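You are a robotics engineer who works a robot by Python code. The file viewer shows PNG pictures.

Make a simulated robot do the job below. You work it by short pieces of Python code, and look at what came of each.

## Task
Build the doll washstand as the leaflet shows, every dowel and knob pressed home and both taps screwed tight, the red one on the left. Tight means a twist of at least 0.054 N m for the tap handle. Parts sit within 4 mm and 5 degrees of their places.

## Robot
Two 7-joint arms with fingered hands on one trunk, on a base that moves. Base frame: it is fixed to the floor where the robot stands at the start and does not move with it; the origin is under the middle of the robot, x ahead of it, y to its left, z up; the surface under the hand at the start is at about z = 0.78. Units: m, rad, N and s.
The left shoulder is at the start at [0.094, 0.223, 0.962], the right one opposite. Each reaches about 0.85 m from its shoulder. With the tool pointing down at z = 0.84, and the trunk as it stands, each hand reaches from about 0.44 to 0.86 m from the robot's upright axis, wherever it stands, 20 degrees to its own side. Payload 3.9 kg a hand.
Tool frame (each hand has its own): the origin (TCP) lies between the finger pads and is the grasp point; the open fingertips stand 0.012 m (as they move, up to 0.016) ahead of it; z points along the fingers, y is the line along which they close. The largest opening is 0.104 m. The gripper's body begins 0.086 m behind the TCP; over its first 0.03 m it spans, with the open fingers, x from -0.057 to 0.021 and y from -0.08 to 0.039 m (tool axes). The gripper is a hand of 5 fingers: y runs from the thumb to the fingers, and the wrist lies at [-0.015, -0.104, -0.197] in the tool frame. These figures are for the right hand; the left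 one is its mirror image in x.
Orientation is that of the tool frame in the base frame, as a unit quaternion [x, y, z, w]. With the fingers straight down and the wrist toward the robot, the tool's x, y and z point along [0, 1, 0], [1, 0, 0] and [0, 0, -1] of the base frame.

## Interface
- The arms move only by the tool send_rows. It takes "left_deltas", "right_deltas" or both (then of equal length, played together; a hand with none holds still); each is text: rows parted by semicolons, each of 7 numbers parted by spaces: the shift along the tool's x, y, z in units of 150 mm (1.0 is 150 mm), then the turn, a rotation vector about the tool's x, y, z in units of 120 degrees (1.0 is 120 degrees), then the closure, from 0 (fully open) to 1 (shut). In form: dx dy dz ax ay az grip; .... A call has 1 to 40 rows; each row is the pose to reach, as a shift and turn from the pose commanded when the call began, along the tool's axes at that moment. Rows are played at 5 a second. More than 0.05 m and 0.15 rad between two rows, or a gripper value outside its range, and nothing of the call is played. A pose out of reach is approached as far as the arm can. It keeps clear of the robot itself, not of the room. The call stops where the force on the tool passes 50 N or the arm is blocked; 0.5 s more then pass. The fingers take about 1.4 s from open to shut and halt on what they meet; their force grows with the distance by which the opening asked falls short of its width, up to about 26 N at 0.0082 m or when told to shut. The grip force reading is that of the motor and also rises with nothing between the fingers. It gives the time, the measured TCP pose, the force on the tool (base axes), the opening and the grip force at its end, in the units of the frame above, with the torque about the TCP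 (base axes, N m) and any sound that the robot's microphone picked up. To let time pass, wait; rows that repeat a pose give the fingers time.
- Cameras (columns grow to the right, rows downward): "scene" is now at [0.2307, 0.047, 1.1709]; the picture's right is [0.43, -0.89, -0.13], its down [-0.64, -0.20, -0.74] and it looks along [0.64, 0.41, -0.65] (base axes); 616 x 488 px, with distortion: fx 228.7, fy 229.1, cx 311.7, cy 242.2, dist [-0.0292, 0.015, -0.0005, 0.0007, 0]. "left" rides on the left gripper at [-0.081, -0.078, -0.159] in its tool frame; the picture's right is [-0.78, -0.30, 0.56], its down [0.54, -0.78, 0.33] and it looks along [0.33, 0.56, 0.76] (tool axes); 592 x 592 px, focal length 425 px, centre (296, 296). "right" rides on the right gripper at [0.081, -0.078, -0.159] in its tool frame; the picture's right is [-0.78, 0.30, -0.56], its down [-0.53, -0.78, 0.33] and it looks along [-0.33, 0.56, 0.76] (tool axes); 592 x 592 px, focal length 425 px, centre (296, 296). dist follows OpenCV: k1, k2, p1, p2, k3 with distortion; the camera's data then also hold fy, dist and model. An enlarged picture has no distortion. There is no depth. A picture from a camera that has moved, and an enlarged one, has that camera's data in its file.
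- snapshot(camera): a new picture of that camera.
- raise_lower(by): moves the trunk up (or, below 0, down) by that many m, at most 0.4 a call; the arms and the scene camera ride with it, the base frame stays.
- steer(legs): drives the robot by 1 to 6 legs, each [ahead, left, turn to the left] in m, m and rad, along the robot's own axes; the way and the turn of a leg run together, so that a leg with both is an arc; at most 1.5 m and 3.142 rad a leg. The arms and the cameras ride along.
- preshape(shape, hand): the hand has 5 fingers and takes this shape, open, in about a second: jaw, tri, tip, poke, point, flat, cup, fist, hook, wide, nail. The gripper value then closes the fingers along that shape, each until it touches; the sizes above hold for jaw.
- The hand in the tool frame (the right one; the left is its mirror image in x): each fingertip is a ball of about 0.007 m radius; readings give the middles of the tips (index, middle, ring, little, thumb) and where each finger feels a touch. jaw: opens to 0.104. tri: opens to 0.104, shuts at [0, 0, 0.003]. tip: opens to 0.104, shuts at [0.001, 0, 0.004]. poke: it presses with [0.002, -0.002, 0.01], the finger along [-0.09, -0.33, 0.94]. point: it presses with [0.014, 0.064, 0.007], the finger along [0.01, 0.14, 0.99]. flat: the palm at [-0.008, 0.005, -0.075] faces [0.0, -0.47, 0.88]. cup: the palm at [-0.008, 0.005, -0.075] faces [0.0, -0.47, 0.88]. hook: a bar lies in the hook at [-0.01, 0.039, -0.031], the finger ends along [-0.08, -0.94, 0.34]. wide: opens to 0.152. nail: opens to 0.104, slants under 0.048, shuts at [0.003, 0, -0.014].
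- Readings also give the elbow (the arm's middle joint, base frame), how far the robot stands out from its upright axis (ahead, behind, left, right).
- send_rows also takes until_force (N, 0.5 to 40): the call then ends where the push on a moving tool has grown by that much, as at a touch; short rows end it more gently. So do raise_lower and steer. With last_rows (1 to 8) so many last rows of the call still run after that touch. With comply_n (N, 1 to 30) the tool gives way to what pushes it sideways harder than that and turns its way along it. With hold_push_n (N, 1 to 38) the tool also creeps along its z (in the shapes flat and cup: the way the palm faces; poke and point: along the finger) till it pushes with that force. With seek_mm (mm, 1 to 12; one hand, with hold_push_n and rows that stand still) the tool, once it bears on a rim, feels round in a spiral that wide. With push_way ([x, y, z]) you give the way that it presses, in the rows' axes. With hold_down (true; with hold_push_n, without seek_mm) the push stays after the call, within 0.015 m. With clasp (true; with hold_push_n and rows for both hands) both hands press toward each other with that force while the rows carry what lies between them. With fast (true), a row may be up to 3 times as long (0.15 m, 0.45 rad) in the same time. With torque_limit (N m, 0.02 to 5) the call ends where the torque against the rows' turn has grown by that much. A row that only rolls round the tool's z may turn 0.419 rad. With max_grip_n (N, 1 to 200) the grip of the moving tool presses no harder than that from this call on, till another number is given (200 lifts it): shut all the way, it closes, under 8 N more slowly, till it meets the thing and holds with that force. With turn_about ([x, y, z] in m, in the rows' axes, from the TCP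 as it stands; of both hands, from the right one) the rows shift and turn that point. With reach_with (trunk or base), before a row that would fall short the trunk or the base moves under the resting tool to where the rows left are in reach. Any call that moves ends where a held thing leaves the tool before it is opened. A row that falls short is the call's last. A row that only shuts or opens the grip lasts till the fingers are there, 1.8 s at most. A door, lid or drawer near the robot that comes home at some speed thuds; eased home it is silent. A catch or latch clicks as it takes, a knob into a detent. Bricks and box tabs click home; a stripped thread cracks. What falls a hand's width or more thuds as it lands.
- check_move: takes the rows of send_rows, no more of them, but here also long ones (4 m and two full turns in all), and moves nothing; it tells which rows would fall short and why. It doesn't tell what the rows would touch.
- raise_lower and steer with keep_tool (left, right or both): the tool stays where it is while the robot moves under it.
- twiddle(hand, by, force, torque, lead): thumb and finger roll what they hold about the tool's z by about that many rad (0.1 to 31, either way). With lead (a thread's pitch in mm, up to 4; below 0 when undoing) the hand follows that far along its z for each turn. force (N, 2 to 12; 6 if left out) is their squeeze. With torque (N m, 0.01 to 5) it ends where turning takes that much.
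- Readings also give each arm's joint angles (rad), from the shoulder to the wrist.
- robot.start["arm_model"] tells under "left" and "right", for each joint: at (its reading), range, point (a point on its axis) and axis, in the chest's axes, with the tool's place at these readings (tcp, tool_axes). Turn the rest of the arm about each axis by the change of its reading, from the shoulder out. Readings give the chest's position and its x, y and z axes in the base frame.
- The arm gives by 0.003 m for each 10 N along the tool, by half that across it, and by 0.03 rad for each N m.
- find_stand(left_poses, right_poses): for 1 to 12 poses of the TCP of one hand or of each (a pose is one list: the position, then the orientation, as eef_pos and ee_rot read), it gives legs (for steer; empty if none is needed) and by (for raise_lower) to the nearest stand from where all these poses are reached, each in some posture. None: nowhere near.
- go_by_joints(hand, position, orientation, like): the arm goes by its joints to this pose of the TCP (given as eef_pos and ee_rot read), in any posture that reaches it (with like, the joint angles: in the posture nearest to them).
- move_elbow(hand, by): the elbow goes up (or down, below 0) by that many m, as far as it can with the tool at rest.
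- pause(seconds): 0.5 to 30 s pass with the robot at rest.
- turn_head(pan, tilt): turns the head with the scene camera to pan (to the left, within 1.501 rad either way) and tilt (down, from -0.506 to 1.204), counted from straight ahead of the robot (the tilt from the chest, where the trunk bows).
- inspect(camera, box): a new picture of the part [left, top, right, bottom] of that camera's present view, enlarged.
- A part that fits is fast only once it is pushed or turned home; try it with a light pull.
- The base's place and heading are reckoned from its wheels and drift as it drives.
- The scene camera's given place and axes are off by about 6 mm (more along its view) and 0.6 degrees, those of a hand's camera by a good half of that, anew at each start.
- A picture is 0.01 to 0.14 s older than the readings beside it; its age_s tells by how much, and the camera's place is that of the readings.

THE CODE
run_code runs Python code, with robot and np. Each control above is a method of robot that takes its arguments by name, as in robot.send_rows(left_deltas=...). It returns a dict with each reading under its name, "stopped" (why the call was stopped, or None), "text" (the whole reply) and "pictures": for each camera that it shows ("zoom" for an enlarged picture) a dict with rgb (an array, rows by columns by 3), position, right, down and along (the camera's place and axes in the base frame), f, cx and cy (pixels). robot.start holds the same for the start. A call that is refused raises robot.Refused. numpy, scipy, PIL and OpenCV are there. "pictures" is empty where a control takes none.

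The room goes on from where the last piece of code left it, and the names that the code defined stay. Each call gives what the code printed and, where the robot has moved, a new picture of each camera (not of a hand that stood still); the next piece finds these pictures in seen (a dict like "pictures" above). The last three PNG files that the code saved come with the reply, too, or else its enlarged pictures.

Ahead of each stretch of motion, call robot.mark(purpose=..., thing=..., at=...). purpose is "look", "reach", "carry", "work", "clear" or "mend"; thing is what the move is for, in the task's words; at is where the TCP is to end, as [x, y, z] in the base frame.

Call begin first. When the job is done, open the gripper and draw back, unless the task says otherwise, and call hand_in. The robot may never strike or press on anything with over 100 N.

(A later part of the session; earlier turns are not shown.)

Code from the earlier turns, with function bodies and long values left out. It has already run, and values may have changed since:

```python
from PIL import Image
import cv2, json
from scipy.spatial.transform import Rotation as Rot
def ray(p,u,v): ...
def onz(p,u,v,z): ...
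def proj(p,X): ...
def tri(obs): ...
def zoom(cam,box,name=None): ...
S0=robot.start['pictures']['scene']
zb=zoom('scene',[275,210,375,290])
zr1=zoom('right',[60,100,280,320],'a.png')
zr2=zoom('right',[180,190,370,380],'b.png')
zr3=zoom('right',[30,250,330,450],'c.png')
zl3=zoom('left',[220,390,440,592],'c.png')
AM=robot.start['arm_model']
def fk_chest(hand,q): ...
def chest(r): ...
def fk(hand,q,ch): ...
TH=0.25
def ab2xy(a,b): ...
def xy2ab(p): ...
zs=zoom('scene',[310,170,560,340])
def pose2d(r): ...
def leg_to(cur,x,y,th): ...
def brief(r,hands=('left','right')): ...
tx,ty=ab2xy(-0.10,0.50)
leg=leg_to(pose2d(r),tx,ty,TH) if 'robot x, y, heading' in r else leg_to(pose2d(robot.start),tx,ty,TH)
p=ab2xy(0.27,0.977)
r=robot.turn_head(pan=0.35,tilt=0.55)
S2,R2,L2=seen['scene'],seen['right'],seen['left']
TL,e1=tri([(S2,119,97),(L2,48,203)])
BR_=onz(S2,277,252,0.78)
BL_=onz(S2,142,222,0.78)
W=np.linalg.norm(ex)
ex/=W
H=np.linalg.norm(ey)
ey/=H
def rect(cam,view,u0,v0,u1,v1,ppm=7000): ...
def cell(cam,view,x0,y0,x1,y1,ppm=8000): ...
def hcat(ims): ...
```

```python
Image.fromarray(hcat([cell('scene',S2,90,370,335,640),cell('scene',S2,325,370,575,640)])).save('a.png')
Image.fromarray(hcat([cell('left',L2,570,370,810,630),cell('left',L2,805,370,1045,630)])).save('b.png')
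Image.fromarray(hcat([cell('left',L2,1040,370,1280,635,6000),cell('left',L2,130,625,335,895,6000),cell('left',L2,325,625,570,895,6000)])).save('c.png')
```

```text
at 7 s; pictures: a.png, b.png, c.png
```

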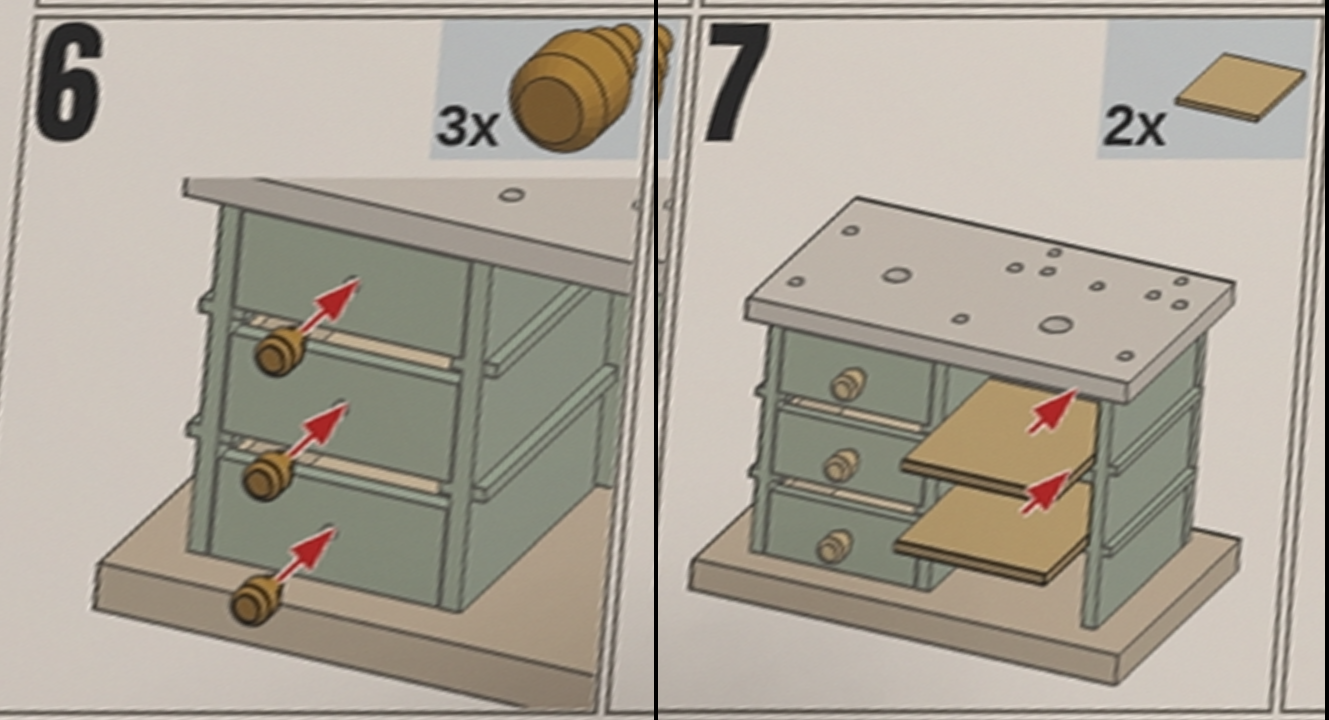

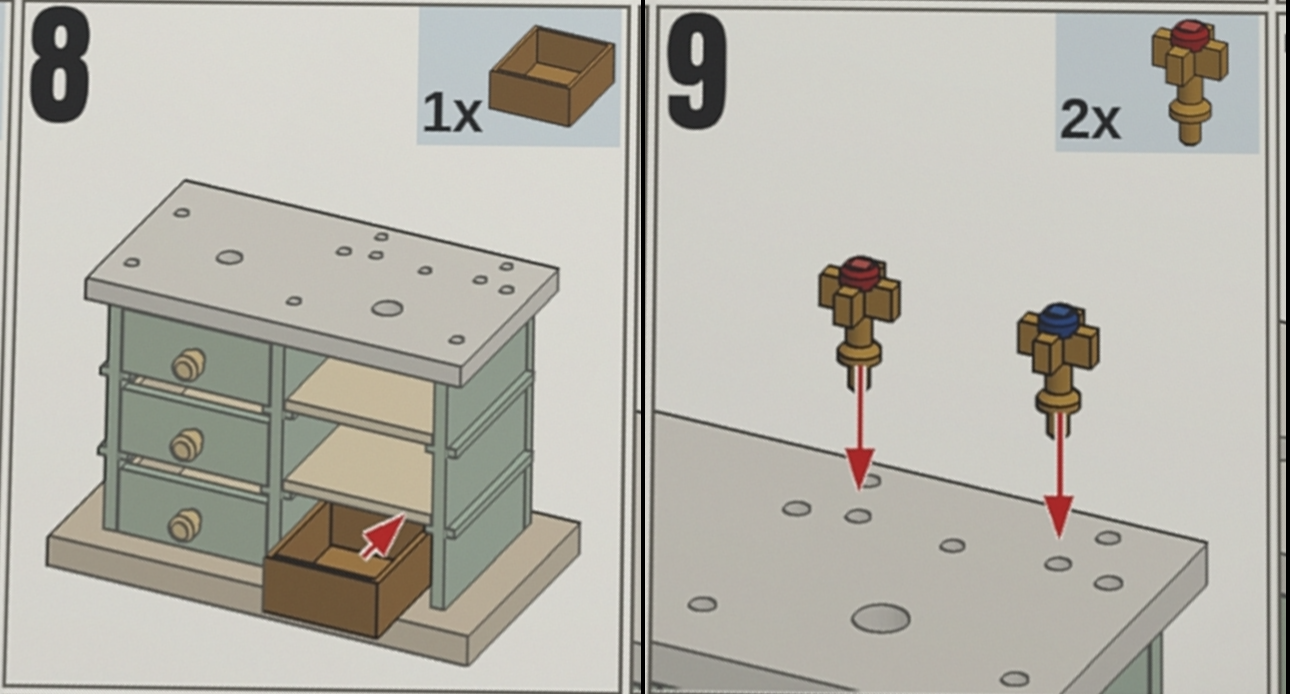

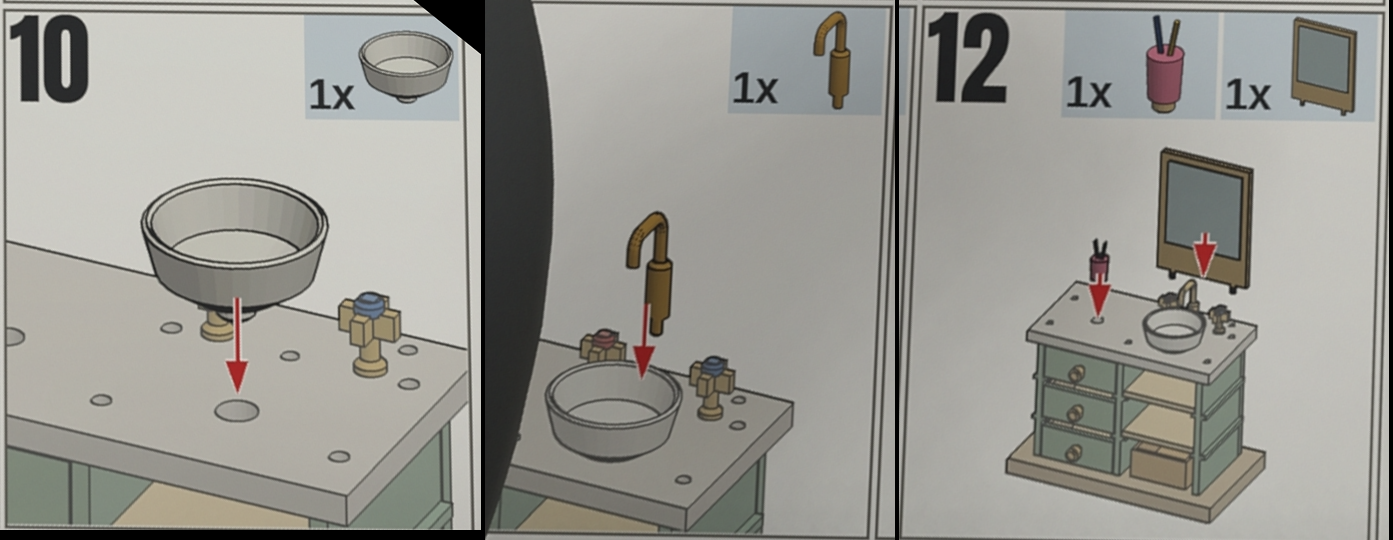

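```python
zR2=zoom('right',[100,230,295,410],'a.png')
zS2=zoom('scene',[325,195,440,280],'b.png')
zR2b=zoom('right',[180,100,380,300],'c.png')
def blobs(p,thr=0.6,amin=15,amax=3000,show=False):
    g=cv2.cvtColor(p['rgb'],cv2.COLOR_RGB2GRAY).astype(np.float32)
    bg=cv2.medianBlur(g.astype(np.uint8),61).astype(np.float32)
    m=(g<thr*bg).astype(np.uint8)
    n,lab,st,cen=cv2.connectedComponentsWithStats(m)
    out=[]
    for i in range(1,n):
        if amin<=st[i,4]<=amax and st[i,4]>0.55*st[i,2]*st[i,3] and 0.3<st[i,2]/st[i,3]<3.3:
            out.append((round(cen[i,0],1),round(cen[i,1],1),int(st[i,4]),int(st[i,2]),int(st[i,3])))
    return out
print(blobs(zR2));print(blobs(zS2))
```

```text
[(np.float64(187.3), np.float64(147.8), 126, 14, 13), (np.float64(269.6), np.float64(152.6), 113, 12, 12), (np.float64(122.0), np.float64(246.8), 151, 15, 14), (np.float64(351.5), np.float64(255.1), 109, 12, 12), (np.float64(465.0), np.float64(283.1), 89, 11, 11), (np.float64(500.5), np.float64(352.6), 95, 10, 12), (np.float64(298.6), np.float64(354.9), 126, 12, 13), (np.float64(457.9), np.float64(452.5), 109, 11, 12)]
[(np.float64(460.3), np.float64(29.8), 73, 14, 8), (np.float64(580.8), np.float64(34.9), 15, 3, 7), (np.float64(589.5), np.float64(45.8), 96, 17, 9), (np.float64(194.4), np.float64(139.8), 76, 12, 8), (np.float64(120.7), np.float64(159.0), 82, 12, 9), (np.float64(437.9), np.float64(177.8), 94, 13, 9), (np.float64(306.0), np.float64(189.0), 95, 13, 9), (np.float64(509.1), np.float64(222.0), 106, 15, 9), (np.float64(91.5), np.float64(240.9), 99, 14, 9), (np.float64(287.2), np.float64(276.9), 113, 14, 11), (np.float64(502.9), np.float64(316.8), 131, 15, 11)]
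at 7 s; pictures: a.png, b.png, c.png
```

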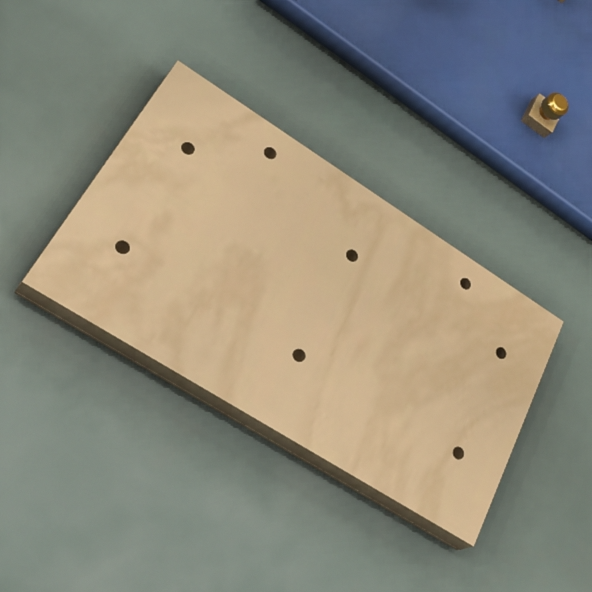

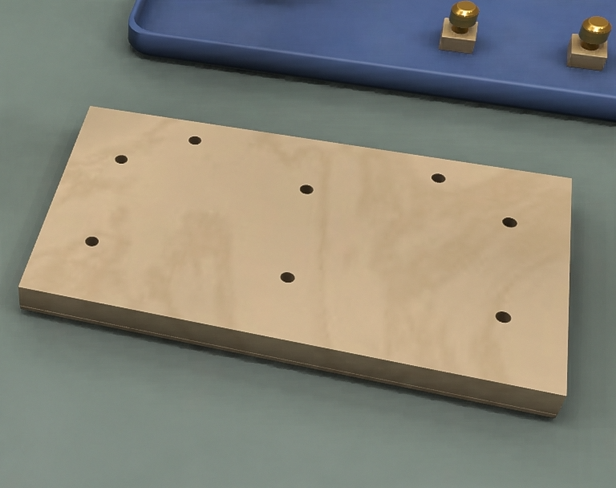

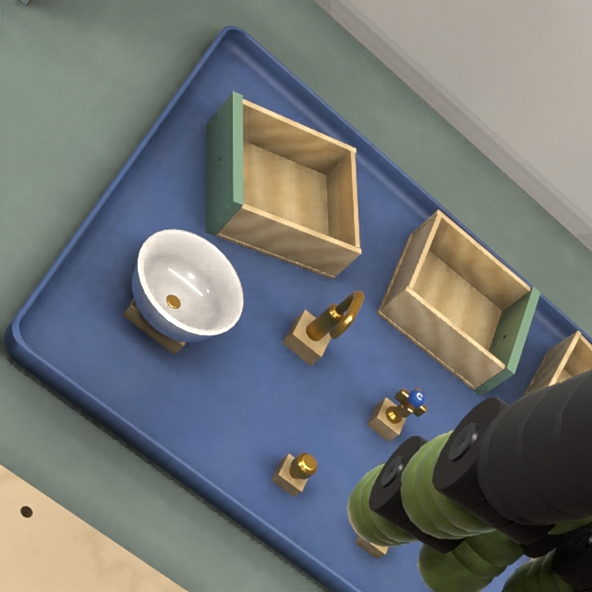

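```python
hR=dict(LB=(187.3,147.8),BL=(269.6,152.6),LF=(122.0,246.8),MB=(351.5,255.1),BR=(465.0,283.1),RB=(500.5,352.6),MF=(298.6,354.9),RF=(457.9,452.5),cLB=(178.5,60.5),cRB=(563,322),cRF=(474,546),cLF=(22,282))
hS=dict(BL=(194.4,139.8),LB=(120.7,159.0),BR=(437.9,177.8),MB=(306,189),RB=(509.1,222),LF=(91.5,240.9),MF=(287.2,276.9),RF=(502.9,316.8),cLB=(90,106),cRB=(572,178.5),cRF=(566.5,396),cLF=(19,287))
for k in hR:
    X,e=tri([(zR2,*hR[k]),(zS2,*hS[k])])
    print(k,xy2ab(X),e,'R',xy2ab(onz(zR2,*hR[k],0.796)),'S',xy2ab(onz(zS2,*hS[k],0.796)))
print('--- first views (start stand)')
h1=dict(LB=(194,188),BL=(252,184),LF=(122,238),MB=(286,231),BR=(382,241),RB=(396,282),MF=(212,286.5),RF=(318,344))
hL=dict(LB=(80,475),BL=(108,384),RB=(370,219),MF=(289,486),RF=(454,349))
for k in hL:
    X,e=tri([(zb,*h1[k]),(zl3,*hL[k])]); print(k,xy2ab(X),e,xy2ab(onz(zl3,*hL[k],0.796)),xy2ab(onz(zb,*h1[k],0.796)))
```

```text
LB [0.5107 0.6091 0.7955] [0.0003, 0.0003] R [0.5106 0.609  0.796 ] S [0.51   0.6092 0.796 ]
BL [0.5288 0.581  0.7966] [0.0003, 0.0003] R [0.5294 0.5807 0.796 ] S [0.5293 0.5813 0.796 ]
LF [0.4609 0.6093 0.7949] [0.0, 0.0] R [0.4604 0.6094 0.796 ] S [0.4599 0.6091 0.796 ]
MB [0.509  0.5312 0.7971] [0.0001, 0.0001] R [0.5097 0.5308 0.796 ] S [0.5101 0.5313 0.796 ]
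BR [0.5268 0.4815 0.7982] [0.0001, 0.0001] R [0.5282 0.4807 0.796 ] S [0.5292 0.4813 0.796 ]
RB [0.5072 0.4539 0.7988] [0.0001, 0.0001] R [0.5087 0.4529 0.796 ] S [0.5102 0.4533 0.796 ]
MF [0.4595 0.5313 0.7964] [0.0001, 0.0001] R [0.4596 0.5313 0.796 ] S [0.46   0.5312 0.796 ]
RF [0.458  0.4539 0.7979] [0.0003, 0.0003] R [0.4587 0.4534 0.796 ] S [0.4599 0.4532 0.796 ]
cLB [0.542  0.6306 0.7954] [0.0006, 0.0006] R [0.5421 0.6301 0.796 ] S [0.5408 0.6309 0.796 ]
cRB [0.537  0.4319 0.7995] [0.0001, 0.0001] R [0.5391 0.4305 0.796 ] S [0.541 0.431 0.796]
cRF [0.4269 0.432  0.798 ] [0.0003, 0.0003] R [0.4275 0.4314 0.796 ] S [0.4287 0.4312 0.796 ]
cLF [0.4305 0.6313 0.7934] [0.0001, 0.0001] R [0.4295 0.6314 0.796 ] S [0.4285 0.6304 0.796 ]
--- first views (start stand)
LB [0.5116 0.6102 0.7961] [0.0041, 0.0041] [0.5149 0.6077 0.796 ] [0.5086 0.6131 0.796 ]
BL [0.5296 0.581  0.7973] [0.004, 0.004] [0.5334 0.5796 0.796 ] [0.5274 0.5851 0.796 ]
RB [0.5093 0.4537 0.7976] [0.0031, 0.0031] [0.5125 0.4527 0.796 ] [0.5078 0.4568 0.796 ]
MF [0.4617 0.534  0.7945] [0.0036, 0.0036] [0.4643 0.531  0.796 ] [0.458  0.5346 0.796 ]
RF [0.4605 0.4555 0.7955] [0.003, 0.003] [0.4629 0.4537 0.796 ] [0.4577 0.4567 0.796 ]
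at 7 s; pictures: none, as the robot has not moved
```

```python
import os,glob
fs=sorted(glob.glob('**/*.png',recursive=True));print(os.getcwd(),fs)
for f in fs[:8]:
    im=Image.open(f);print(f,im.size,im.info)
```

```text
/workdir/runs/start0 ['a.png', 'b.png', 'c.png', 'pics/000_left.png', 'pics/000_right.png', 'pics/000_scene.png', 'pics/001_left.png', 'pics/001_right.png', 'pics/001_scene.png', 'pics/002_zoom.png', 'pics/003_zoom.png', 'pics/004_zoom.png', 'pics/006_left.png', 'pics/006_right.png', 'pics/006_scene.png', 'pics/007_zoom.png', 'pics/008_zoom.png', 'pics/009_zoom.png', 'pics/010_zoom.png', 'pics/011_zoom.png', 'pics/012_zoom.png', 'pics/013_zoom.png', 'pics/014_zoom.png', 'pics/015_zoom.png', 'pics/016_zoom.png', 'pics/019_left.png', 'pics/019_right.png', 'pics/019_scene.png', 'pics/020_zoom.png', 'pics/021_zoom.png', 'pics/022_zoom.png', 'pics/023_zoom.png', 'pics/024_zoom.png', 'pics/025_zoom.png', 'pics/026_zoom.png', 'pics/027_zoom.png', 'pics/028_zoom.png', 'pics/029_zoom.png', 'pics/030_zoom.png', 'pics/031_zoom.png', 'pics/032_zoom.png', 'pics/033_zoom.png', 'pics/034_zoom.png', 'pics/035_zoom.png', 'pics/036_zoom.png', 'pics/037_zoom.png']
a.png (592, 592) {}
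b.png (616, 488) {}
c.png (592, 592) {}
pics/000_left.png (592, 592) {}
pics/000_right.png (592, 592) {}
pics/000_scene.png (616, 488) {}
pics/001_left.png (592, 592) {}
pics/001_right.png (592, 592) {}
at 7 s; pictures: none, as the robot has not moved
```

```python
zS0=dict(zs); 
for k in('position','right','down','along'): zS0[k]=S0[k]
zS0['rgb']=np.array(Image.open('pics/004_zoom.png').convert('RGB'))
def crop(p,box,s=3,name=None,grid=20,pts=None):
    x0,y0,x1,y1=box
    im=cv2.resize(p['rgb'][y0:y1,x0:x1],None,fx=s,fy=s,interpolation=cv2.INTER_CUBIC).copy()
    if grid:
        for x in range((x0//grid+1)*grid,x1,grid):
            X=int((x-x0+0.5)*s);cv2.line(im,(X,0),(X,8),(255,255,0),1);cv2.putText(im,str(x),(X-12,20),0,0.4,(255,255,0),1)
        for y in range((y0//grid+1)*grid,y1,grid):
            Y=int((y-y0+0.5)*s);cv2.line(im,(0,Y),(8,Y),(255,255,0),1);cv2.putText(im,str(y),(10,Y+4),0,0.4,(255,255,0),1)
    if pts is not None:
        for u,v in pts: cv2.circle(im,(int((u-x0+0.5)*s),int((v-y0+0.5)*s)),2,(255,0,0),-1)
    if name: Image.fromarray(im).save(name)
    return im
crop(zS0,[50,60,270,280],4,'a.png');crop(zS0,[220,60,510,310],4,'b.png')
P={'p1 dowel back':((83,114.5),(188.5,199)),'p1 dowel front':((79,148),(146,314)),'p2 db':((145,113),(330.5,264)),'p2 df':((143.5,147.5),(298.5,376)),'p3 db':((210,112),(456.5,323)),'p3 df':((215,148),(432,431)),
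 'back TL':((73,79),(195,49)),'back TR':((254,78.5),(562,246))}
for k,(a,b) in P.items():
    X,e=tri([(zS0,*a),(zr1,*b)]);print(k,xy2ab(X),e)
P={'top h LB':((248,216.5),(130,263)),'top LF':((254,256.5),(107.5,372.5)),'cup':((295,239),(196.5,350)),'MB':((341.5,219.5),(290,326.5)),'MF':((356,260.5),(275.5,431)),'basin':((405.5,252.5),(354,432)),'RF':((467,266),(422.5,482.5)),'RB':((443.5,222.5),(431.5,382)),'tapL':((358.5,217.5),(317.5,331)),'tapR':((423.5,219.5),(407.5,367)),'spout':((391.5,220.5),(362.5,355.5)),'mirL':((347.5,205.5),(312.5,296)),'mirR':((423.5,207.5),(419.5,339.5)),'cFL':((240,275),(68,411)),'cFR':((495,287),(441,533)),'mirror TL':((323,72),(400,56))}
for k,(a,b) in P.items():
    X,e=tri([(zS0,*a),(zr2,*b)]);print(k,xy2ab(X),e)
P={'s1 BL':((70,281),(80,186)),'s1 BR':((153,285),(213,227)),'s1 FR':((152.5,365),(173,364)),'s1 FL':((60,359),(26,330)),'s2 BL':((192,290.5),(266,249)),'s2 BR':((284,295),(376,282)),'s2 FR':((302,382),(351,410)),'s2 FL':((196,374),(232,384)),'bk BL':((379,298),(471,318)),'bk BR':((464,302),(540,337)),'bk FR':((501,380),(531,434)),'bk FL':((406,372),(461,417))}
for k,(a,b) in P.items():
    X,e=tri([(zS0,*a),(zr3,*b)]);print(k,xy2ab(X),e)
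```

```text
p1 dowel back [0.6505 0.0399 0.9095] [0.0009, 0.0009]
p1 dowel front [0.6004 0.0392 0.9095] [0.0019, 0.0019]
p2 db [ 0.6486 -0.0122  0.9118] [0.0008, 0.0008]
p2 df [ 0.5978 -0.0118  0.9127] [0.0009, 0.0009]
p3 db [ 0.6463 -0.0634  0.9138] [0.0006, 0.0006]
p3 df [ 0.5971 -0.0634  0.913 ] [0.0011, 0.0011]
back TL [0.716  0.0554 0.9081] [0.0005, 0.0005]
back TR [ 0.7143 -0.1058  0.9058] [0.0003, 0.0003]
top h LB [ 0.6462 -0.1076  0.8013] [0.0012, 0.0012]
top LF [ 0.5957 -0.1073  0.801 ] [0.0009, 0.0009]
cup [ 0.6178 -0.1427  0.8026] [0.0008, 0.0008]
MB [ 0.6437 -0.1841  0.804 ] [0.0009, 0.0009]
MF [ 0.5936 -0.184   0.8044] [0.001, 0.001]
basin [ 0.6051 -0.2225  0.8047] [0.0011, 0.0011]
RF [ 0.5923 -0.2608  0.8055] [0.0012, 0.0012]
RB [ 0.642  -0.2607  0.806 ] [0.001, 0.001]
tapL [ 0.6462 -0.1978  0.8048] [0.001, 0.001]
tapR [ 0.6449 -0.2467  0.806 ] [0.0011, 0.0011]
spout [ 0.6419 -0.2217  0.8063] [0.0011, 0.0011]
mirL [ 0.6621 -0.1928  0.8048] [0.0008, 0.0008]
mirR [ 0.6612 -0.2519  0.8057] [0.0008, 0.0008]
cFL [ 0.5755 -0.0948  0.7989] [0.0004, 0.0004]
cFR [ 0.5716 -0.272   0.806 ] [0.0007, 0.0007]
mirror TL [ 0.7169 -0.1608  0.9092] [0.0005, 0.0005]
s1 BL [0.5635 0.048  0.7908] [0.0011, 0.0011]
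s1 BR [ 0.5624 -0.0234  0.7937] [0.0015, 0.0015]
s1 FR [ 0.4825 -0.0234  0.794 ] [0.0016, 0.0016]
s1 FL [0.4844 0.0474 0.7873] [0.0014, 0.0014]
s2 BL [ 0.5587 -0.0552  0.7942] [0.0013, 0.0013]
s2 BR [ 0.5578 -0.1254  0.7969] [0.0015, 0.0015]
s2 FR [ 0.4785 -0.1251  0.797 ] [0.0016, 0.0016]
s2 FL [ 0.4788 -0.0552  0.794 ] [0.0009, 0.0009]
bk BL [ 0.5469 -0.1863  0.8131] [0.0012, 0.0012]
bk BR [ 0.5481 -0.2406  0.8129] [0.0018, 0.0018]
bk FR [ 0.4848 -0.2405  0.812 ] [0.0013, 0.0013]
bk FL [ 0.4852 -0.1882  0.8114] [0.0002, 0.0002]
at 7 s; pictures: a.png, b.png
```

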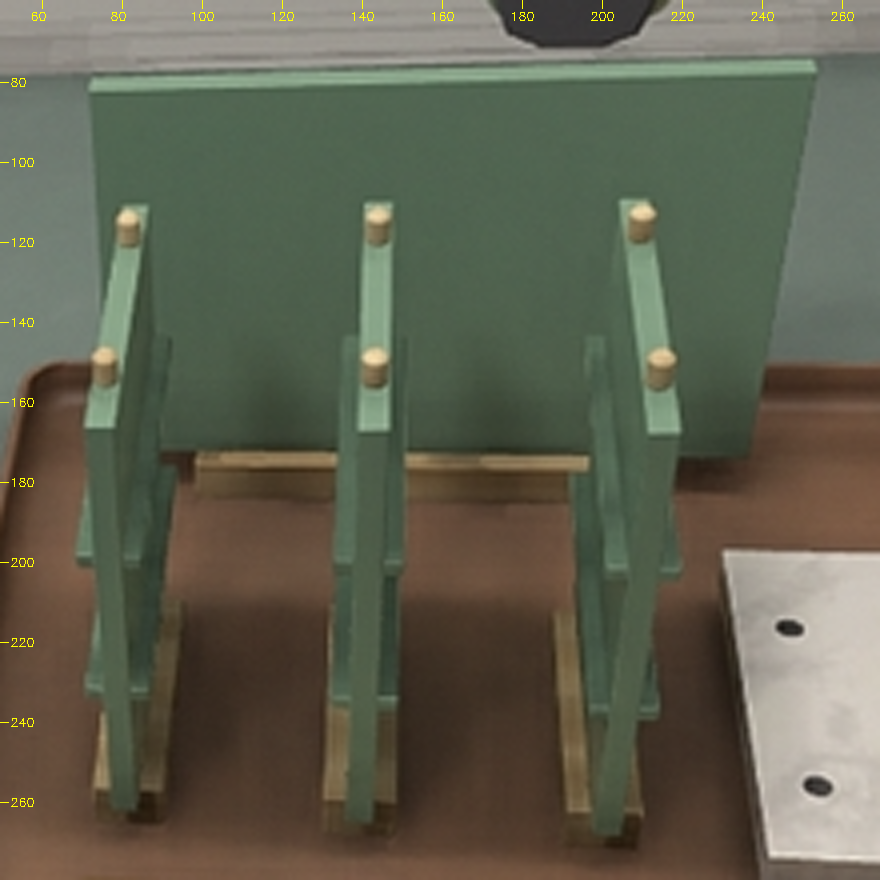

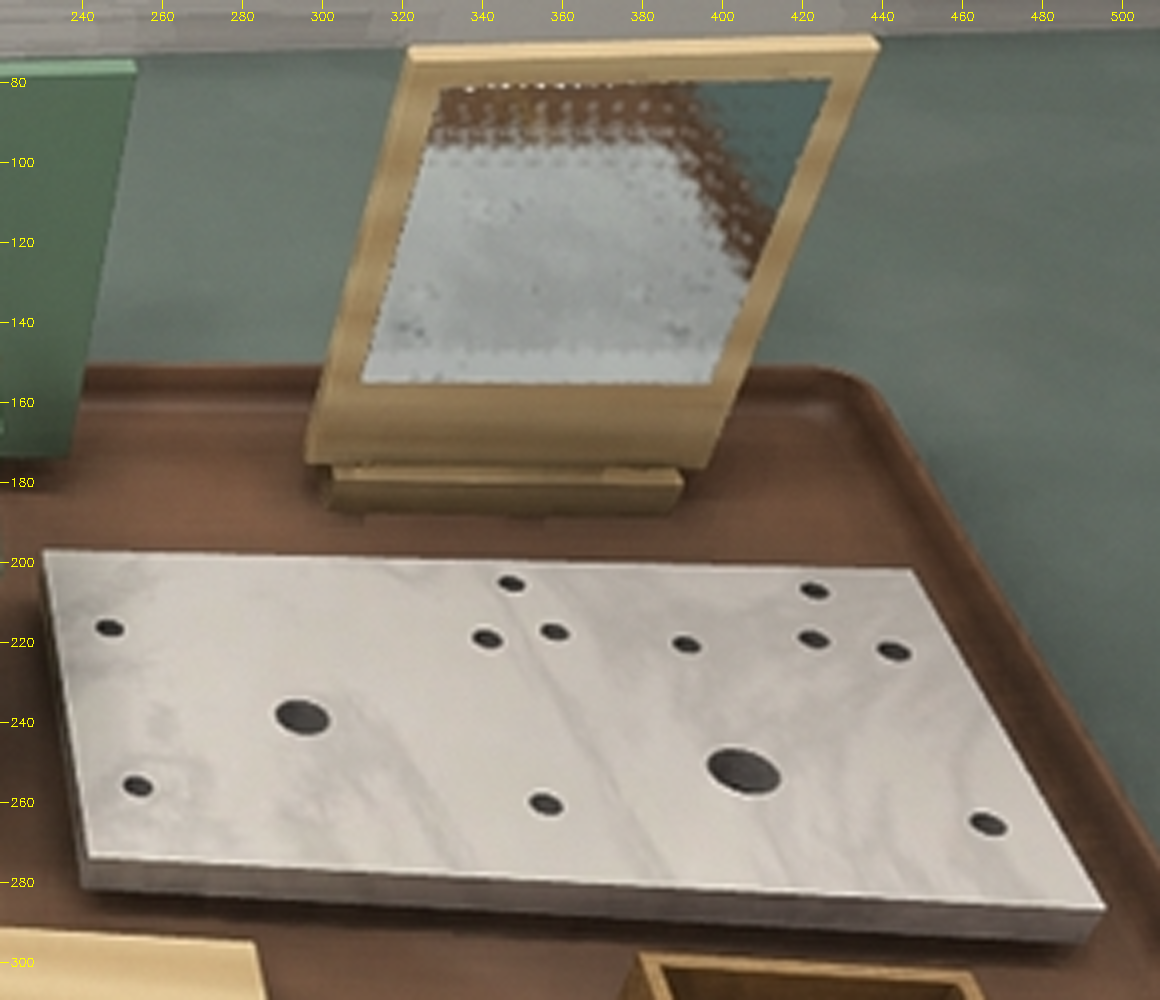

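```python
RT=Rot.from_euler('z',TH).as_matrix()   # table axes (a,b,z) in base frame
def W(p): return RT@np.array(p,float)
def Tm(R,p):
    T=np.eye(4);T[:3,:3]=R;T[:3,3]=p;return T
DOWN=np.array([[0,1,0],[1,0,0],[0,0,-1.]])
def ori(yaw=0,pitch=0,roll=0):
    # table frame: tool down, turned by yaw about z; then pitched (fingers toward +a) about b; then rolled about a (fingers toward +b)
    return RT@Rot.from_euler('x',np.radians(roll)).as_matrix()@Rot.from_euler('y',-np.radians(pitch)).as_matrix()@Rot.from_euler('z',np.radians(yaw)).as_matrix()@DOWN
def P(ab,yaw=0,pitch=0,roll=0): return Tm(ori(yaw,pitch,roll),W(ab))
def plist(T): return list(map(float,T[:3,3]))+list(map(float,Rot.from_matrix(T[:3,:3]).as_quat()))
def tool(r,h): return Tm(Rot.from_quat(r[h+'_ee_rot']).as_matrix(),r[h+'_eef_pos'])
print(P([0,0,0],90,20)[:3,:3].T@RT)
for z in(0.2,0.3,0.4): print('base front',xy2ab(onz(S2,325,432,z))[0]+0.099)
for name,ps in {'pick1':[P([0.625,0.04,0.89],90),P([0.625,0.04,0.95],90)],'pick1 tilt':[P([0.625,0.04,0.89],90,15),P([0.625,0.04,0.95],90,15)],'place':[P([0.485,0.609,0.89],90),P([0.485,0.453,0.95],90)],
   'both':[P([0.625,0.04,0.89],90,15),P([0.625,-0.063,0.95],90,15),P([0.485,0.609,0.89],90,15),P([0.485,0.453,0.95],90,15)]}.items():
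    o=robot.find_stand(right_poses=[plist(p) for p in ps]); print(name,{k:v for k,v in o.items() if k!='pictures'})
```

```text
[[-0.9397  0.     -0.342 ]
 [ 0.      1.      0.    ]
 [ 0.342  -0.     -0.9397]]
base front 0.24267653324253433
base front 0.24114753791246493
base front 0.2396185425823956
pick1 {'stopped': None, 'text': 'legs: [[0.15, -0.225, 0.0], [0.0, 0.0, 0.262]]\nby: 0.0', 'legs': [[0.15, -0.225, 0.0], [0.0, 0.0, 0.262]], 'by': 0.0}
pick1 tilt {'stopped': None, 'text': 'legs: [[0.15, -0.15, 0.0]]\nby: 0.0', 'legs': [[0.15, -0.15, 0.0]], 'by': 0.0}
place {'stopped': None, 'text': 'legs: [[0.075, 0.0, 0.0]]\nby: 0.0', 'legs': [[0.075, 0.0, 0.0]], 'by': 0.0}
both {'stopped': None, 'text': 'legs: [[0.15, -0.225, 0.0], [0.0, 0.0, 0.262]]\nby: 0.0', 'legs': [[0.15, -0.225, 0.0], [0.0, 0.0, 0.262]], 'by': 0.0}
at 7 s; pictures: scene
```

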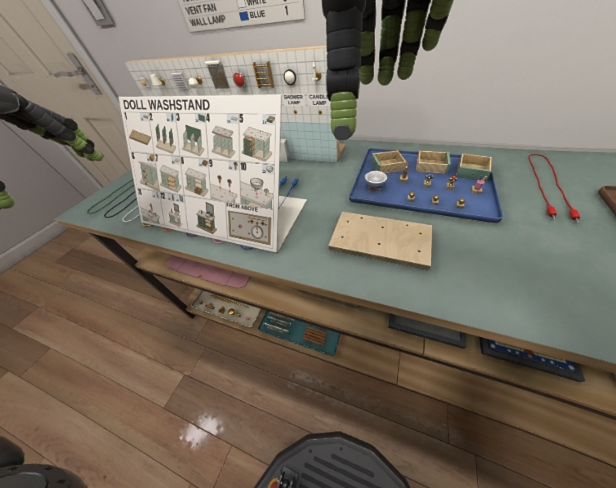

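```python
from scipy.optimize import least_squares
for uv in [(200,268),(300,293),(500,342)]: print('edge',xy2ab(onz(S2,*uv,0.78)))
CH_LOCAL=(np.array([0.058,0.001,0.9727]),Rot.from_euler('y',0.3016).as_matrix())
def chest_at(a,b,dth=0,dz=0,loc=None):
    loc=loc or CH_LOCAL
    Rz=Rot.from_euler('z',TH+np.radians(dth)).as_matrix()
    return W([a,b,0])+Rz@loc[0]+np.array([0,0,dz]),Rz@loc[1]
def ik(h,T,ch,q0,wc=0.02,wq=0.0,n=60):
    rg=np.array(AM[h]['range']);q=np.array(q0,float);mid=rg.mean(1);half=(rg[:,1]-rg[:,0])/2
    for it in range(n):
        t,R,p,a=fk(h,q,ch)
        e=np.r_[T[:3,3]-t,0.3*Rot.from_matrix(T[:3,:3]@R.T).as_rotvec()]
        J=np.vstack([np.cross(a,t-p).T,0.3*a.T])
        Jp=J.T@np.linalg.inv(J@J.T+1e-4*np.eye(6))
        u=(q-mid)/half
        g=-wc*u**5*5-wq*(q-np.array(q0))
        dq=Jp@e+(np.eye(7)-Jp@J)@g
        m=np.abs(dq).max()
        if m>0.3:dq*=0.3/m
        q=np.clip(q+dq,rg[:,0],rg[:,1])
    t,R,p,a=fk(h,q,ch)
    err=np.linalg.norm(np.r_[T[:3,3]-t,0.3*Rot.from_matrix(T[:3,:3]@R.T).as_rotvec()])
    return q,err,np.minimum(q-rg[:,0],rg[:,1]-q),p
qR=np.array([1.6,0.5,-0.8,1.2,-1.2,1.3,-1.0])
poses={'p1':P([0.625,0.04,0.89],90),'p3':P([0.625,-0.063,0.89],90),'L':P([0.485,0.609,0.89],90),'Lhi':P([0.485,0.609,0.93],90),'R':P([0.485,0.453,0.89],90),'back':P([0.718,-0.025,0.89],0),'backpl':P([0.529,0.531,0.89],0),'top':P([0.62,-0.184,0.80],0),'toppl':P([0.485,0.531,0.92],0),'mirror':P([0.72,-0.2,0.89],0),'mirrorpl':P([0.527,0.49,1.01],0)}
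for st in [(0.05,0.27,15,0),(0.05,0.27,15,0.1),(0.05,0.33,15,0.1),(0.05,0.33,25,0.1),(0.05,0.3,0,0.1)]:
    print(st);ch=chest_at(*st)
    for k,T in poses.items():
        q,err,mg,p=ik('right',T,ch,qR)
        print('  ',k,round(err,4),q.round(2),'min margin',mg.min().round(2),'elbow',xy2ab(p[3]).round(2))
```

```text
edge [0.3079 0.8888 0.78  ]
edge [0.3144 0.653  0.78  ]
edge [0.3227 0.3285 0.78  ]
(0.05, 0.27, 15, 0)
   p1 0.2798 [ 1.37  0.9  -0.24  1.48 -1.46  2.01 -3.  ] min margin 0.0 elbow [ 0.45 -0.12  0.88]
   p3 0.3835 [ 1.49  1.04 -0.33  1.12 -1.42  2.01 -3.  ] min margin 0.0 elbow [ 0.43 -0.15  0.91]
   L 0.0259 [ 2.02 -0.1  -1.35  1.24 -1.53  1.17 -3.  ] min margin 0.0 elbow [0.49 0.21 1.01]
   Lhi 0.0336 [ 2.07 -0.13 -1.28  1.17 -1.51  1.25 -3.  ] min margin 0.0 elbow [0.49 0.22 1.03]
   R 0.0001 [ 1.93  0.36 -1.24  1.8  -1.53  1.26 -2.98] min margin 0.02 elbow [0.53 0.06 0.99]
   back 0.0 [ 1.96  1.31 -1.28  1.69 -1.88  1.42 -2.53] min margin 0.48 elbow [ 0.38 -0.2   0.98]
   backpl 0.0 [ 2.37 -0.15 -1.72  1.4  -1.68  1.58 -1.37] min margin 0.26 elbow [0.46 0.22 1.11]
   top 0.0001 [ 1.29  1.89 -1.04  1.81 -1.58  0.87 -2.85] min margin 0.15 elbow [ 0.22 -0.25  1.02]
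   toppl 0.0 [ 2.47 -0.17 -1.68  1.45 -1.58  1.62 -1.31] min margin 0.23 elbow [0.44 0.22 1.14]
   mirror 0.0165 [ 1.85  1.46 -1.12  1.31 -1.75  1.34 -3.  ] min margin 0.0 elbow [ 0.34 -0.22  0.97]
   mirrorpl 0.0 [ 2.57 -0.04 -1.63  1.35 -1.52  1.69 -1.55] min margin 0.32 elbow [0.43 0.17 1.17]
(0.05, 0.27, 15, 0.1)
   p1 0.3224 [ 1.07  0.94 -0.2   1.55 -1.51  1.83 -3.  ] min margin 0.0 elbow [ 0.41 -0.14  0.93]
   p3 0.4074 [ 1.09  1.04 -0.15  1.28 -1.5   1.93 -3.  ] min margin 0.0 elbow [ 0.4  -0.16  0.96]
   L 0.014 [ 1.91 -0.06 -1.54  1.32 -1.59  0.97 -3.  ] min margin 0.0 elbow [0.5  0.2  1.08]
   Lhi 0.0177 [ 1.95 -0.07 -1.47  1.3  -1.57  1.05 -3.  ] min margin 0.0 elbow [0.5  0.2  1.09]
   R 0.0001 [ 1.86  0.41 -1.48  1.88 -1.66  1.02 -2.96] min margin 0.04 elbow [0.53 0.05 1.06]
   back 0.0 [ 1.65  1.37 -1.24  1.77 -2.    1.19 -2.44] min margin 0.57 elbow [ 0.36 -0.21  1.05]
   backpl 0.0 [ 2.18 -0.16 -1.81  1.48 -1.85  1.52 -1.23] min margin 0.24 elbow [0.48 0.23 1.15]
   top 0.0001 [ 0.88  1.87 -1.04  1.79 -1.7   0.48 -2.7 ] min margin 0.3 elbow [ 0.25 -0.24  1.13]
   toppl 0.0 [ 2.29 -0.19 -1.78  1.55 -1.75  1.56 -1.15] min margin 0.21 elbow [0.46 0.23 1.19]
   mirror 0.0017 [ 1.43  1.53 -1.03  1.39 -1.69  1.03 -3.  ] min margin 0.0 elbow [ 0.31 -0.23  1.06]
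   mirrorpl 0.0 [ 2.43 -0.02 -1.71  1.55 -1.64  1.59 -1.35] min margin 0.38 elbow [0.46 0.18 1.23]
(0.05, 0.33, 15, 0.1)
   p1 0.3686 [ 1.06  1.   -0.14  1.41 -1.51  1.9  -3.  ] min margin 0.0 elbow [ 0.4  -0.09  0.94]
   p3 0.4752 [ 1.24  1.11 -0.3   1.02 -1.51  1.96 -3.  ] min margin 0.0 elbow [ 0.4  -0.11  0.99]
   L 0.0001 [ 1.91  0.12 -1.53  1.57 -1.63  0.97 -2.98] min margin 0.02 elbow [0.52 0.2  1.07]
   Lhi 0.0001 [ 1.94  0.12 -1.45  1.55 -1.6   1.06 -2.99] min margin 0.01 elbow [0.52 0.2  1.09]
   R 0.0022 [ 1.8   0.6  -1.41  2.03 -1.65  1.07 -3.  ] min margin 0.0 elbow [0.52 0.05 1.05]
   back 0.0 [ 1.56  1.45 -1.14  1.68 -1.91  1.12 -2.61] min margin 0.39 elbow [ 0.34 -0.16  1.05]
   backpl 0.0 [ 2.22  0.01 -1.83  1.72 -1.86  1.52 -1.15] min margin 0.41 elbow [0.49 0.23 1.17]
   top 0.0265 [ 1.38  1.83 -1.42  1.61 -1.49  0.59 -3.  ] min margin 0.0 elbow [ 0.23 -0.19  1.09]
   toppl 0.0 [ 2.33 -0.03 -1.79  1.8  -1.75  1.55 -1.07] min margin 0.37 elbow [0.48 0.24 1.2 ]
   mirror 0.0739 [ 1.43  1.52 -1.    1.17 -1.58  1.04 -3.  ] min margin 0.0 elbow [ 0.32 -0.17  1.06]
   mirrorpl 0.0 [ 2.45  0.16 -1.7   1.77 -1.64  1.6  -1.31] min margin 0.41 elbow [0.47 0.18 1.24]
(0.05, 0.33, 25, 0.1)
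   p1 0.4318 [ 1.12  1.6  -0.74  1.44 -0.95  1.46 -3.  ] min margin 0.0 elbow [ 0.38 -0.12  1.07]
   p3 0.5155 [ 0.89  1.52 -0.4   1.02 -1.06  1.74 -3.  ] min margin 0.0 elbow [ 0.39 -0.12  1.05]
   L 0.0 [ 1.91  0.37 -1.54  1.76 -1.71  0.99 -2.84] min margin 0.16 elbow [0.56 0.21 1.07]
   Lhi 0.0 [ 1.94  0.36 -1.45  1.74 -1.65  1.08 -2.86] min margin 0.14 elbow [0.56 0.21 1.08]
   R 0.0001 [ 1.72  0.85 -1.3   2.19 -1.69  1.13 -2.93] min margin 0.07 elbow [0.54 0.05 1.03]
   back 0.0 [ 1.21  1.81 -0.97  1.75 -1.75  0.92 -2.61] min margin 0.39 elbow [ 0.33 -0.14  1.11]
   backpl 0.0 [ 2.25  0.22 -1.88  1.9  -1.85  1.56 -1.04] min margin 0.44 elbow [0.53 0.24 1.18]
   top 0.0685 [ 1.87  2.1  -1.77  1.6  -1.53  0.73 -3.  ] min margin 0.0 elbow [ 0.22 -0.16  1.06]
   toppl 0.0 [ 2.36  0.17 -1.85  1.96 -1.72  1.59 -0.96] min margin 0.41 elbow [0.51 0.26 1.21]
   mirror 0.0985 [ 1.81  1.79 -1.43  1.19 -1.48  1.01 -3.  ] min margin 0.0 elbow [ 0.32 -0.15  1.07]
   mirrorpl 0.0 [ 2.48  0.37 -1.75  1.93 -1.62  1.66 -1.22] min margin 0.34 elbow [0.51 0.19 1.24]
(0.05, 0.3, 0, 0.1)
   p1 0.3687 [ 1.46  0.66 -0.65  1.23 -1.52  1.78 -3.  ] min margin 0.0 elbow [ 0.39 -0.12  0.97]
   p3 0.4676 [ 1.59  0.72 -0.71  0.87 -1.52  1.86 -3.  ] min margin 0.0 elbow [ 0.39 -0.13  1.  ]
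   L 0.0844 [ 1.86 -0.36 -1.46  1.1  -1.55  1.03 -3.  ] min margin 0.0 elbow [0.44 0.21 1.06]
   Lhi 0.085 [ 1.92 -0.37 -1.39  1.07 -1.53  1.1  -3.  ] min margin 0.0 elbow [0.44 0.21 1.08]
   R 0.0519 [ 1.84  0.14 -1.46  1.69 -1.57  1.04 -3.  ] min margin 0.0 elbow [0.47 0.05 1.05]
   back 0.0 [ 1.88  0.97 -1.51  1.52 -1.93  1.11 -2.51] min margin 0.49 elbow [ 0.35 -0.18  1.06]
   backpl 0.0 [ 2.14 -0.39 -1.74  1.32 -1.9   1.47 -1.39] min margin 0.02 elbow [0.43 0.22 1.14]
   top 0.0001 [ 1.37  1.39 -1.19  1.61 -1.84  0.84 -2.86] min margin 0.15 elbow [ 0.22 -0.24  1.03]
   toppl 0.0 [ 2.27 -0.4  -1.7   1.43 -1.8   1.51 -1.3 ] min margin 0.0 elbow [0.42 0.22 1.17]
   mirror 0.0298 [ 1.84  1.09 -1.43  1.13 -1.66  1.02 -3.  ] min margin 0.0 elbow [ 0.31 -0.21  1.06]
   mirrorpl 0.0 [ 2.41 -0.24 -1.62  1.4  -1.67  1.53 -1.5 ] min margin 0.16 elbow [0.41 0.17 1.22]
at 7 s; pictures: none, as the robot has not moved
```

```python
qF=np.array([1.6,0.5,-0.8,1.2,1.6,-1.2,0.5])
def table(h,poses,st,q0):
    print(st);ch=chest_at(*st)
    for k,T in poses.items():
        q,err,mg,p=ik(h,T,ch,q0)
        print('  %-9s'%k,round(err,4),q.round(2),'mg',mg.min().round(2),'elbow',xy2ab(p[3]).round(2),'j6pt',xy2ab(p[5]).round(2))
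poses.update({'shelf':P([0.495,-0.09,0.792],90,35),'shelfin':P([0.44,0.492,0.835],90,35),'basket':P([0.5,-0.214,0.805],90,30)})
for st in [(0.05,0.27,15,0),(0.05,0.27,15,0.1),(0.03,0.27,10,0.1)]:
    table('right',poses,st,qF)
poses2={'p1':P([0.625,0.04,0.89],-90,20),'p3':P([0.625,-0.063,0.89],-90,20),'L':P([0.485,0.609,0.89],-90,20),'R':P([0.485,0.453,0.89],-90,20)}
table('right',poses2,(0.03,0.42,15,0.1),qR)
```

```text
(0.05, 0.27, 15, 0)
  p1        0.0 [ 1.68  1.23 -0.9   1.54  2.03 -1.67 -0.88] mg 0.33 elbow [ 0.4  -0.18  0.95] j6pt [ 0.64 -0.06  1.09]
  p3        0.0 [ 1.69  1.34 -0.91  1.34  2.06 -1.82 -1.13] mg 0.19 elbow [ 0.37 -0.2   0.96] j6pt [ 0.64 -0.17  1.09]
  L         0.0 [ 1.97 -0.11 -1.28  1.24  1.54 -1.22  0.05] mg 0.29 elbow [0.5  0.21 1.  ] j6pt [0.5  0.5  1.09]
  Lhi       0.0 [ 2.05 -0.13 -1.25  1.17  1.61 -1.26  0.03] mg 0.27 elbow [0.49 0.22 1.03] j6pt [0.5  0.5  1.13]
  R         0.0 [ 1.89  0.35 -1.19  1.8   1.58 -1.31  0.16] mg 0.7 elbow [0.53 0.07 0.98] j6pt [0.5  0.35 1.09]
  back      0.0 [ 1.78  1.29 -1.05  1.69  1.21 -1.47  0.6 ] mg 0.53 elbow [ 0.38 -0.19  0.96] j6pt [ 0.61 -0.04  1.09]
  backpl    0.0 [ 2.3  -0.14 -1.65  1.4   1.39 -1.64  1.76] mg 0.26 elbow [0.47 0.22 1.1 ] j6pt [0.42 0.52 1.09]
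  top       0.0 [ 1.22  1.9  -1.01  1.81  1.58 -0.84  0.29] mg 0.66 elbow [ 0.22 -0.24  1.02] j6pt [ 0.52 -0.2   1.  ]
  toppl     0.0 [ 2.42 -0.17 -1.63  1.45  1.51 -1.67  1.83] mg 0.23 elbow [0.44 0.22 1.13] j6pt [0.38 0.52 1.12]
  mirror    0.0 [ 1.6   1.43 -0.82  1.31  1.34 -1.38  0.08] mg 0.62 elbow [ 0.34 -0.22  0.96] j6pt [ 0.62 -0.22  1.09]
  mirrorpl  0.0 [ 2.53 -0.04 -1.58  1.35  1.57 -1.73  1.59] mg 0.28 elbow [0.44 0.18 1.16] j6pt [0.42 0.48 1.21]
  shelf     0.0 [ 1.98  2.22 -1.61  2.15  2.17 -1.03 -1.74] mg 0.34 elbow [ 0.09 -0.23  0.94] j6pt [ 0.39 -0.19  0.96]
  shelfin   0.0 [ 2.01  0.12 -1.52  2.12  0.88 -1.39  0.57] mg 0.39 elbow [0.52 0.14 1.01] j6pt [0.34 0.39 1.01]
  basket    0.0 [ 2.03  2.13 -1.55  1.68  2.24 -1.41 -1.94] mg 0.44 elbow [ 0.13 -0.24  0.94] j6pt [ 0.41 -0.32  0.98]
(0.05, 0.27, 15, 0.1)
  p1        0.0 [ 1.26  1.26 -0.71  1.62  1.95 -1.5  -0.99] mg 0.51 elbow [ 0.38 -0.19  1.01] j6pt [ 0.64 -0.06  1.09]
  p3        0.0 [ 1.17  1.38 -0.64  1.42  2.03 -1.62 -1.26] mg 0.39 elbow [ 0.35 -0.21  1.02] j6pt [ 0.64 -0.17  1.09]
  L         0.0 [ 1.76 -0.08 -1.34  1.32  1.36 -1.13  0.07] mg 0.32 elbow [0.5  0.21 1.03] j6pt [0.5  0.5  1.09]
  Lhi       0.0 [ 1.85 -0.09 -1.32  1.3   1.43 -1.16  0.07] mg 0.31 elbow [0.5  0.21 1.06] j6pt [0.5  0.5  1.13]
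  R         0.0 [ 1.66  0.38 -1.25  1.88  1.36 -1.22  0.15] mg 0.64 elbow [0.52 0.06 1.  ] j6pt [0.5  0.35 1.09]
  back      0.0 [ 1.44  1.34 -0.98  1.77  1.11 -1.24  0.68] mg 0.75 elbow [ 0.36 -0.2   1.03] j6pt [ 0.61 -0.04  1.09]
  backpl    0.0 [ 2.07 -0.14 -1.7   1.48  1.17 -1.63  1.87] mg 0.26 elbow [0.49 0.22 1.12] j6pt [0.42 0.52 1.09]
  top       0.0 [ 0.96  1.86 -1.09  1.79  1.43 -0.51  0.43] mg 0.71 elbow [ 0.24 -0.24  1.13] j6pt [ 0.52 -0.2   1.  ]
  toppl     0.0 [ 2.21 -0.18 -1.71  1.55  1.32 -1.64  1.97] mg 0.22 elbow [0.47 0.23 1.16] j6pt [0.38 0.52 1.12]
  mirror    0.0 [ 1.22  1.52 -0.8   1.39  1.44 -1.04  0.13] mg 0.96 elbow [ 0.31 -0.23  1.05] j6pt [ 0.62 -0.21  1.09]
  mirrorpl  0.0 [ 2.37 -0.02 -1.65  1.55  1.45 -1.65  1.78] mg 0.36 elbow [0.47 0.18 1.22] j6pt [0.42 0.48 1.21]
  shelf     0.0 [ 1.94  2.19 -1.94  2.1   2.16 -0.77 -2.  ] mg 0.38 elbow [ 0.1  -0.24  1.04] j6pt [ 0.39 -0.19  0.96]
  shelfin   0.0 [ 1.65  0.13 -1.6   2.12  0.52 -1.44  0.49] mg 0.4 elbow [0.51 0.14 0.99] j6pt [0.34 0.39 1.01]
  basket    0.0 [ 2.1   2.14 -1.88  1.65  2.23 -1.22 -2.14] mg 0.43 elbow [ 0.12 -0.24  1.02] j6pt [ 0.41 -0.32  0.98]
(0.03, 0.27, 10, 0.1)
  p1        0.0 [ 1.47  1.06 -0.9   1.46  1.9  -1.54 -1.02] mg 0.47 elbow [ 0.37 -0.18  1.  ] j6pt [ 0.64 -0.06  1.09]
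  p3        0.0 [ 1.48  1.17 -0.9   1.26  1.96 -1.66 -1.28] mg 0.35 elbow [ 0.35 -0.2   1.02] j6pt [ 0.64 -0.17  1.09]
  L         0.0 [ 1.78 -0.22 -1.36  1.12  1.44 -1.1  -0.09] mg 0.18 elbow [0.46 0.21 1.04] j6pt [0.5  0.5  1.09]
  Lhi       0.0 [ 1.87 -0.23 -1.33  1.1   1.51 -1.14 -0.09] mg 0.18 elbow [0.46 0.21 1.07] j6pt [0.5  0.5  1.13]
  R         0.0 [ 1.68  0.26 -1.26  1.72  1.41 -1.21  0.02] mg 0.66 elbow [0.49 0.06 1.  ] j6pt [0.5  0.35 1.09]
  back      0.0 [ 1.56  1.13 -1.07  1.62  1.08 -1.26  0.63] mg 0.74 elbow [ 0.36 -0.19  1.02] j6pt [ 0.61 -0.04  1.09]
  backpl    0.0 [ 2.02 -0.24 -1.65  1.32  1.1  -1.6   1.74] mg 0.16 elbow [0.45 0.21 1.11] j6pt [0.42 0.52 1.09]
  top       0.0 [ 0.97  1.63 -0.91  1.7   1.34 -0.71  0.4 ] mg 0.81 elbow [ 0.23 -0.26  1.07] j6pt [ 0.52 -0.2   1.  ]
  toppl     0.0 [ 2.16 -0.26 -1.67  1.42  1.25 -1.62  1.85] mg 0.14 elbow [0.44 0.22 1.15] j6pt [0.38 0.52 1.12]
  mirror    0.0 [ 1.43  1.28 -0.86  1.25  1.3  -1.15  0.09] mg 0.86 elbow [ 0.32 -0.22  1.02] j6pt [ 0.62 -0.21  1.09]
  mirrorpl  0.0 [ 2.33 -0.12 -1.62  1.41  1.39 -1.63  1.67] mg 0.29 elbow [0.44 0.17 1.2 ] j6pt [0.42 0.48 1.21]
  shelf     0.0 [ 1.76  1.94 -1.83  2.05  2.25 -0.65 -2.  ] mg 0.46 elbow [ 0.12 -0.26  1.07] j6pt [ 0.39 -0.19  0.96]
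  shelfin   0.0 [ 1.62  0.07 -1.56  2.01  0.54 -1.35  0.37] mg 0.47 elbow [0.48 0.12 0.98] j6pt [0.34 0.39 1.01]
  basket    0.0 [ 1.9   1.92 -1.83  1.61  2.37 -1.09 -2.18] mg 0.49 elbow [ 0.12 -0.26  1.05] j6pt [ 0.41 -0.32  0.98]
(0.03, 0.42, 15, 0.1)
  p1        0.0 [ 1.8   1.43 -1.47  2.   -2.25  1.87 -0.74] mg 0.14 elbow [ 0.33 -0.07  1.06] j6pt [0.54 0.14 1.07]
  p3        0.0 [ 1.41  1.62 -1.09  1.86 -2.27  1.63 -0.97] mg 0.38 elbow [ 0.27 -0.09  1.07] j6pt [0.54 0.04 1.07]
  L         0.0001 [ 2.26 -0.35 -1.99  1.25 -1.23  1.9   0.23] mg 0.05 elbow [0.42 0.43 1.17] j6pt [0.4  0.71 1.07]
  R         0.0 [ 2.4   0.07 -2.05  1.9  -1.25  1.75  0.42] mg 0.25 elbow [0.46 0.3  1.22] j6pt [0.4  0.56 1.07]
at 7 s; pictures: none, as the robot has not moved
```

```python
robot.mark(purpose='reach',thing='side panel',at=list(map(float,W([0.623,-0.063,0.89]))))
r=robot.raise_lower(by=0.10); brief(r); print(r['chest position'],r['chest axes'],r['stands out'])
tx,ty=ab2xy(0.04,0.27)
r=robot.steer(legs=[leg_to(pose2d(r),tx,ty,TH+np.radians(15))]); brief(r); print(xy2ab(pose2d(r)[:2]),r['stands out'])
r=robot.turn_head(pan=-0.55,tilt=0.6); last=r
```

```text
t 8.4 stopped: None base [-0.217, 0.4496, 0.259]
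left pos [0.0223, 1.0014, 1.1283] ab [0.2694 0.9648 1.1283] q [0.612, 0.791, -0.004, 0.0] F [0.1, -0.2, 0.2] M [0.01, 0.03, -0.01] open 0.1036 gf 0.0 j [0.543, 1.707, 0.344, 1.78, 1.726, -1.646, 0.255]
right pos [0.1831, 0.622, 1.205] ab [0.3313 0.5574 1.205 ] q [0.61, 0.793, -0.002, 0.001] F [0.2, 0.7, 1.3] M [0.01, 0.01, 0.01] open 0.1039 gf 0.0 j [2.367, 0.061, -1.281, 1.386, -1.613, 1.861, -1.824]
[-0.207, 0.4492, 1.08] [[0.9583, 0.2512, -0.1365], [-0.2539, 0.9672, -0.0025], [0.1314, 0.0371, 0.9906]] [0.508, 0.416, 0.613, 0.289]
t 10.7 stopped: None base [-0.0297, 0.2692, 0.512]
left pos [0.0594, 0.8645, 1.1304] ab [0.2714 0.8229 1.1304] q [0.505, 0.863, -0.002, 0.001] F [-0.4, -1.0, -0.5] M [0.02, 0.04, -0.03] open 0.1036 gf 0.0 j [0.545, 1.709, 0.346, 1.782, 1.728, -1.646, 0.257]
right pos [0.3114, 0.54, 1.2061] ab [0.4353 0.4462 1.2061] q [0.505, 0.863, 0.0, -0.001] F [0.4, -0.1, 0.2] M [0.01, 0.01, 0.01] open 0.1039 gf 0.0 j [2.365, 0.065, -1.279, 1.388, -1.611, 1.859, -1.82]
[0.0378 0.2682] [0.508, 0.416, 0.612, 0.291]
at 12 s; pictures: scene, right, left
```

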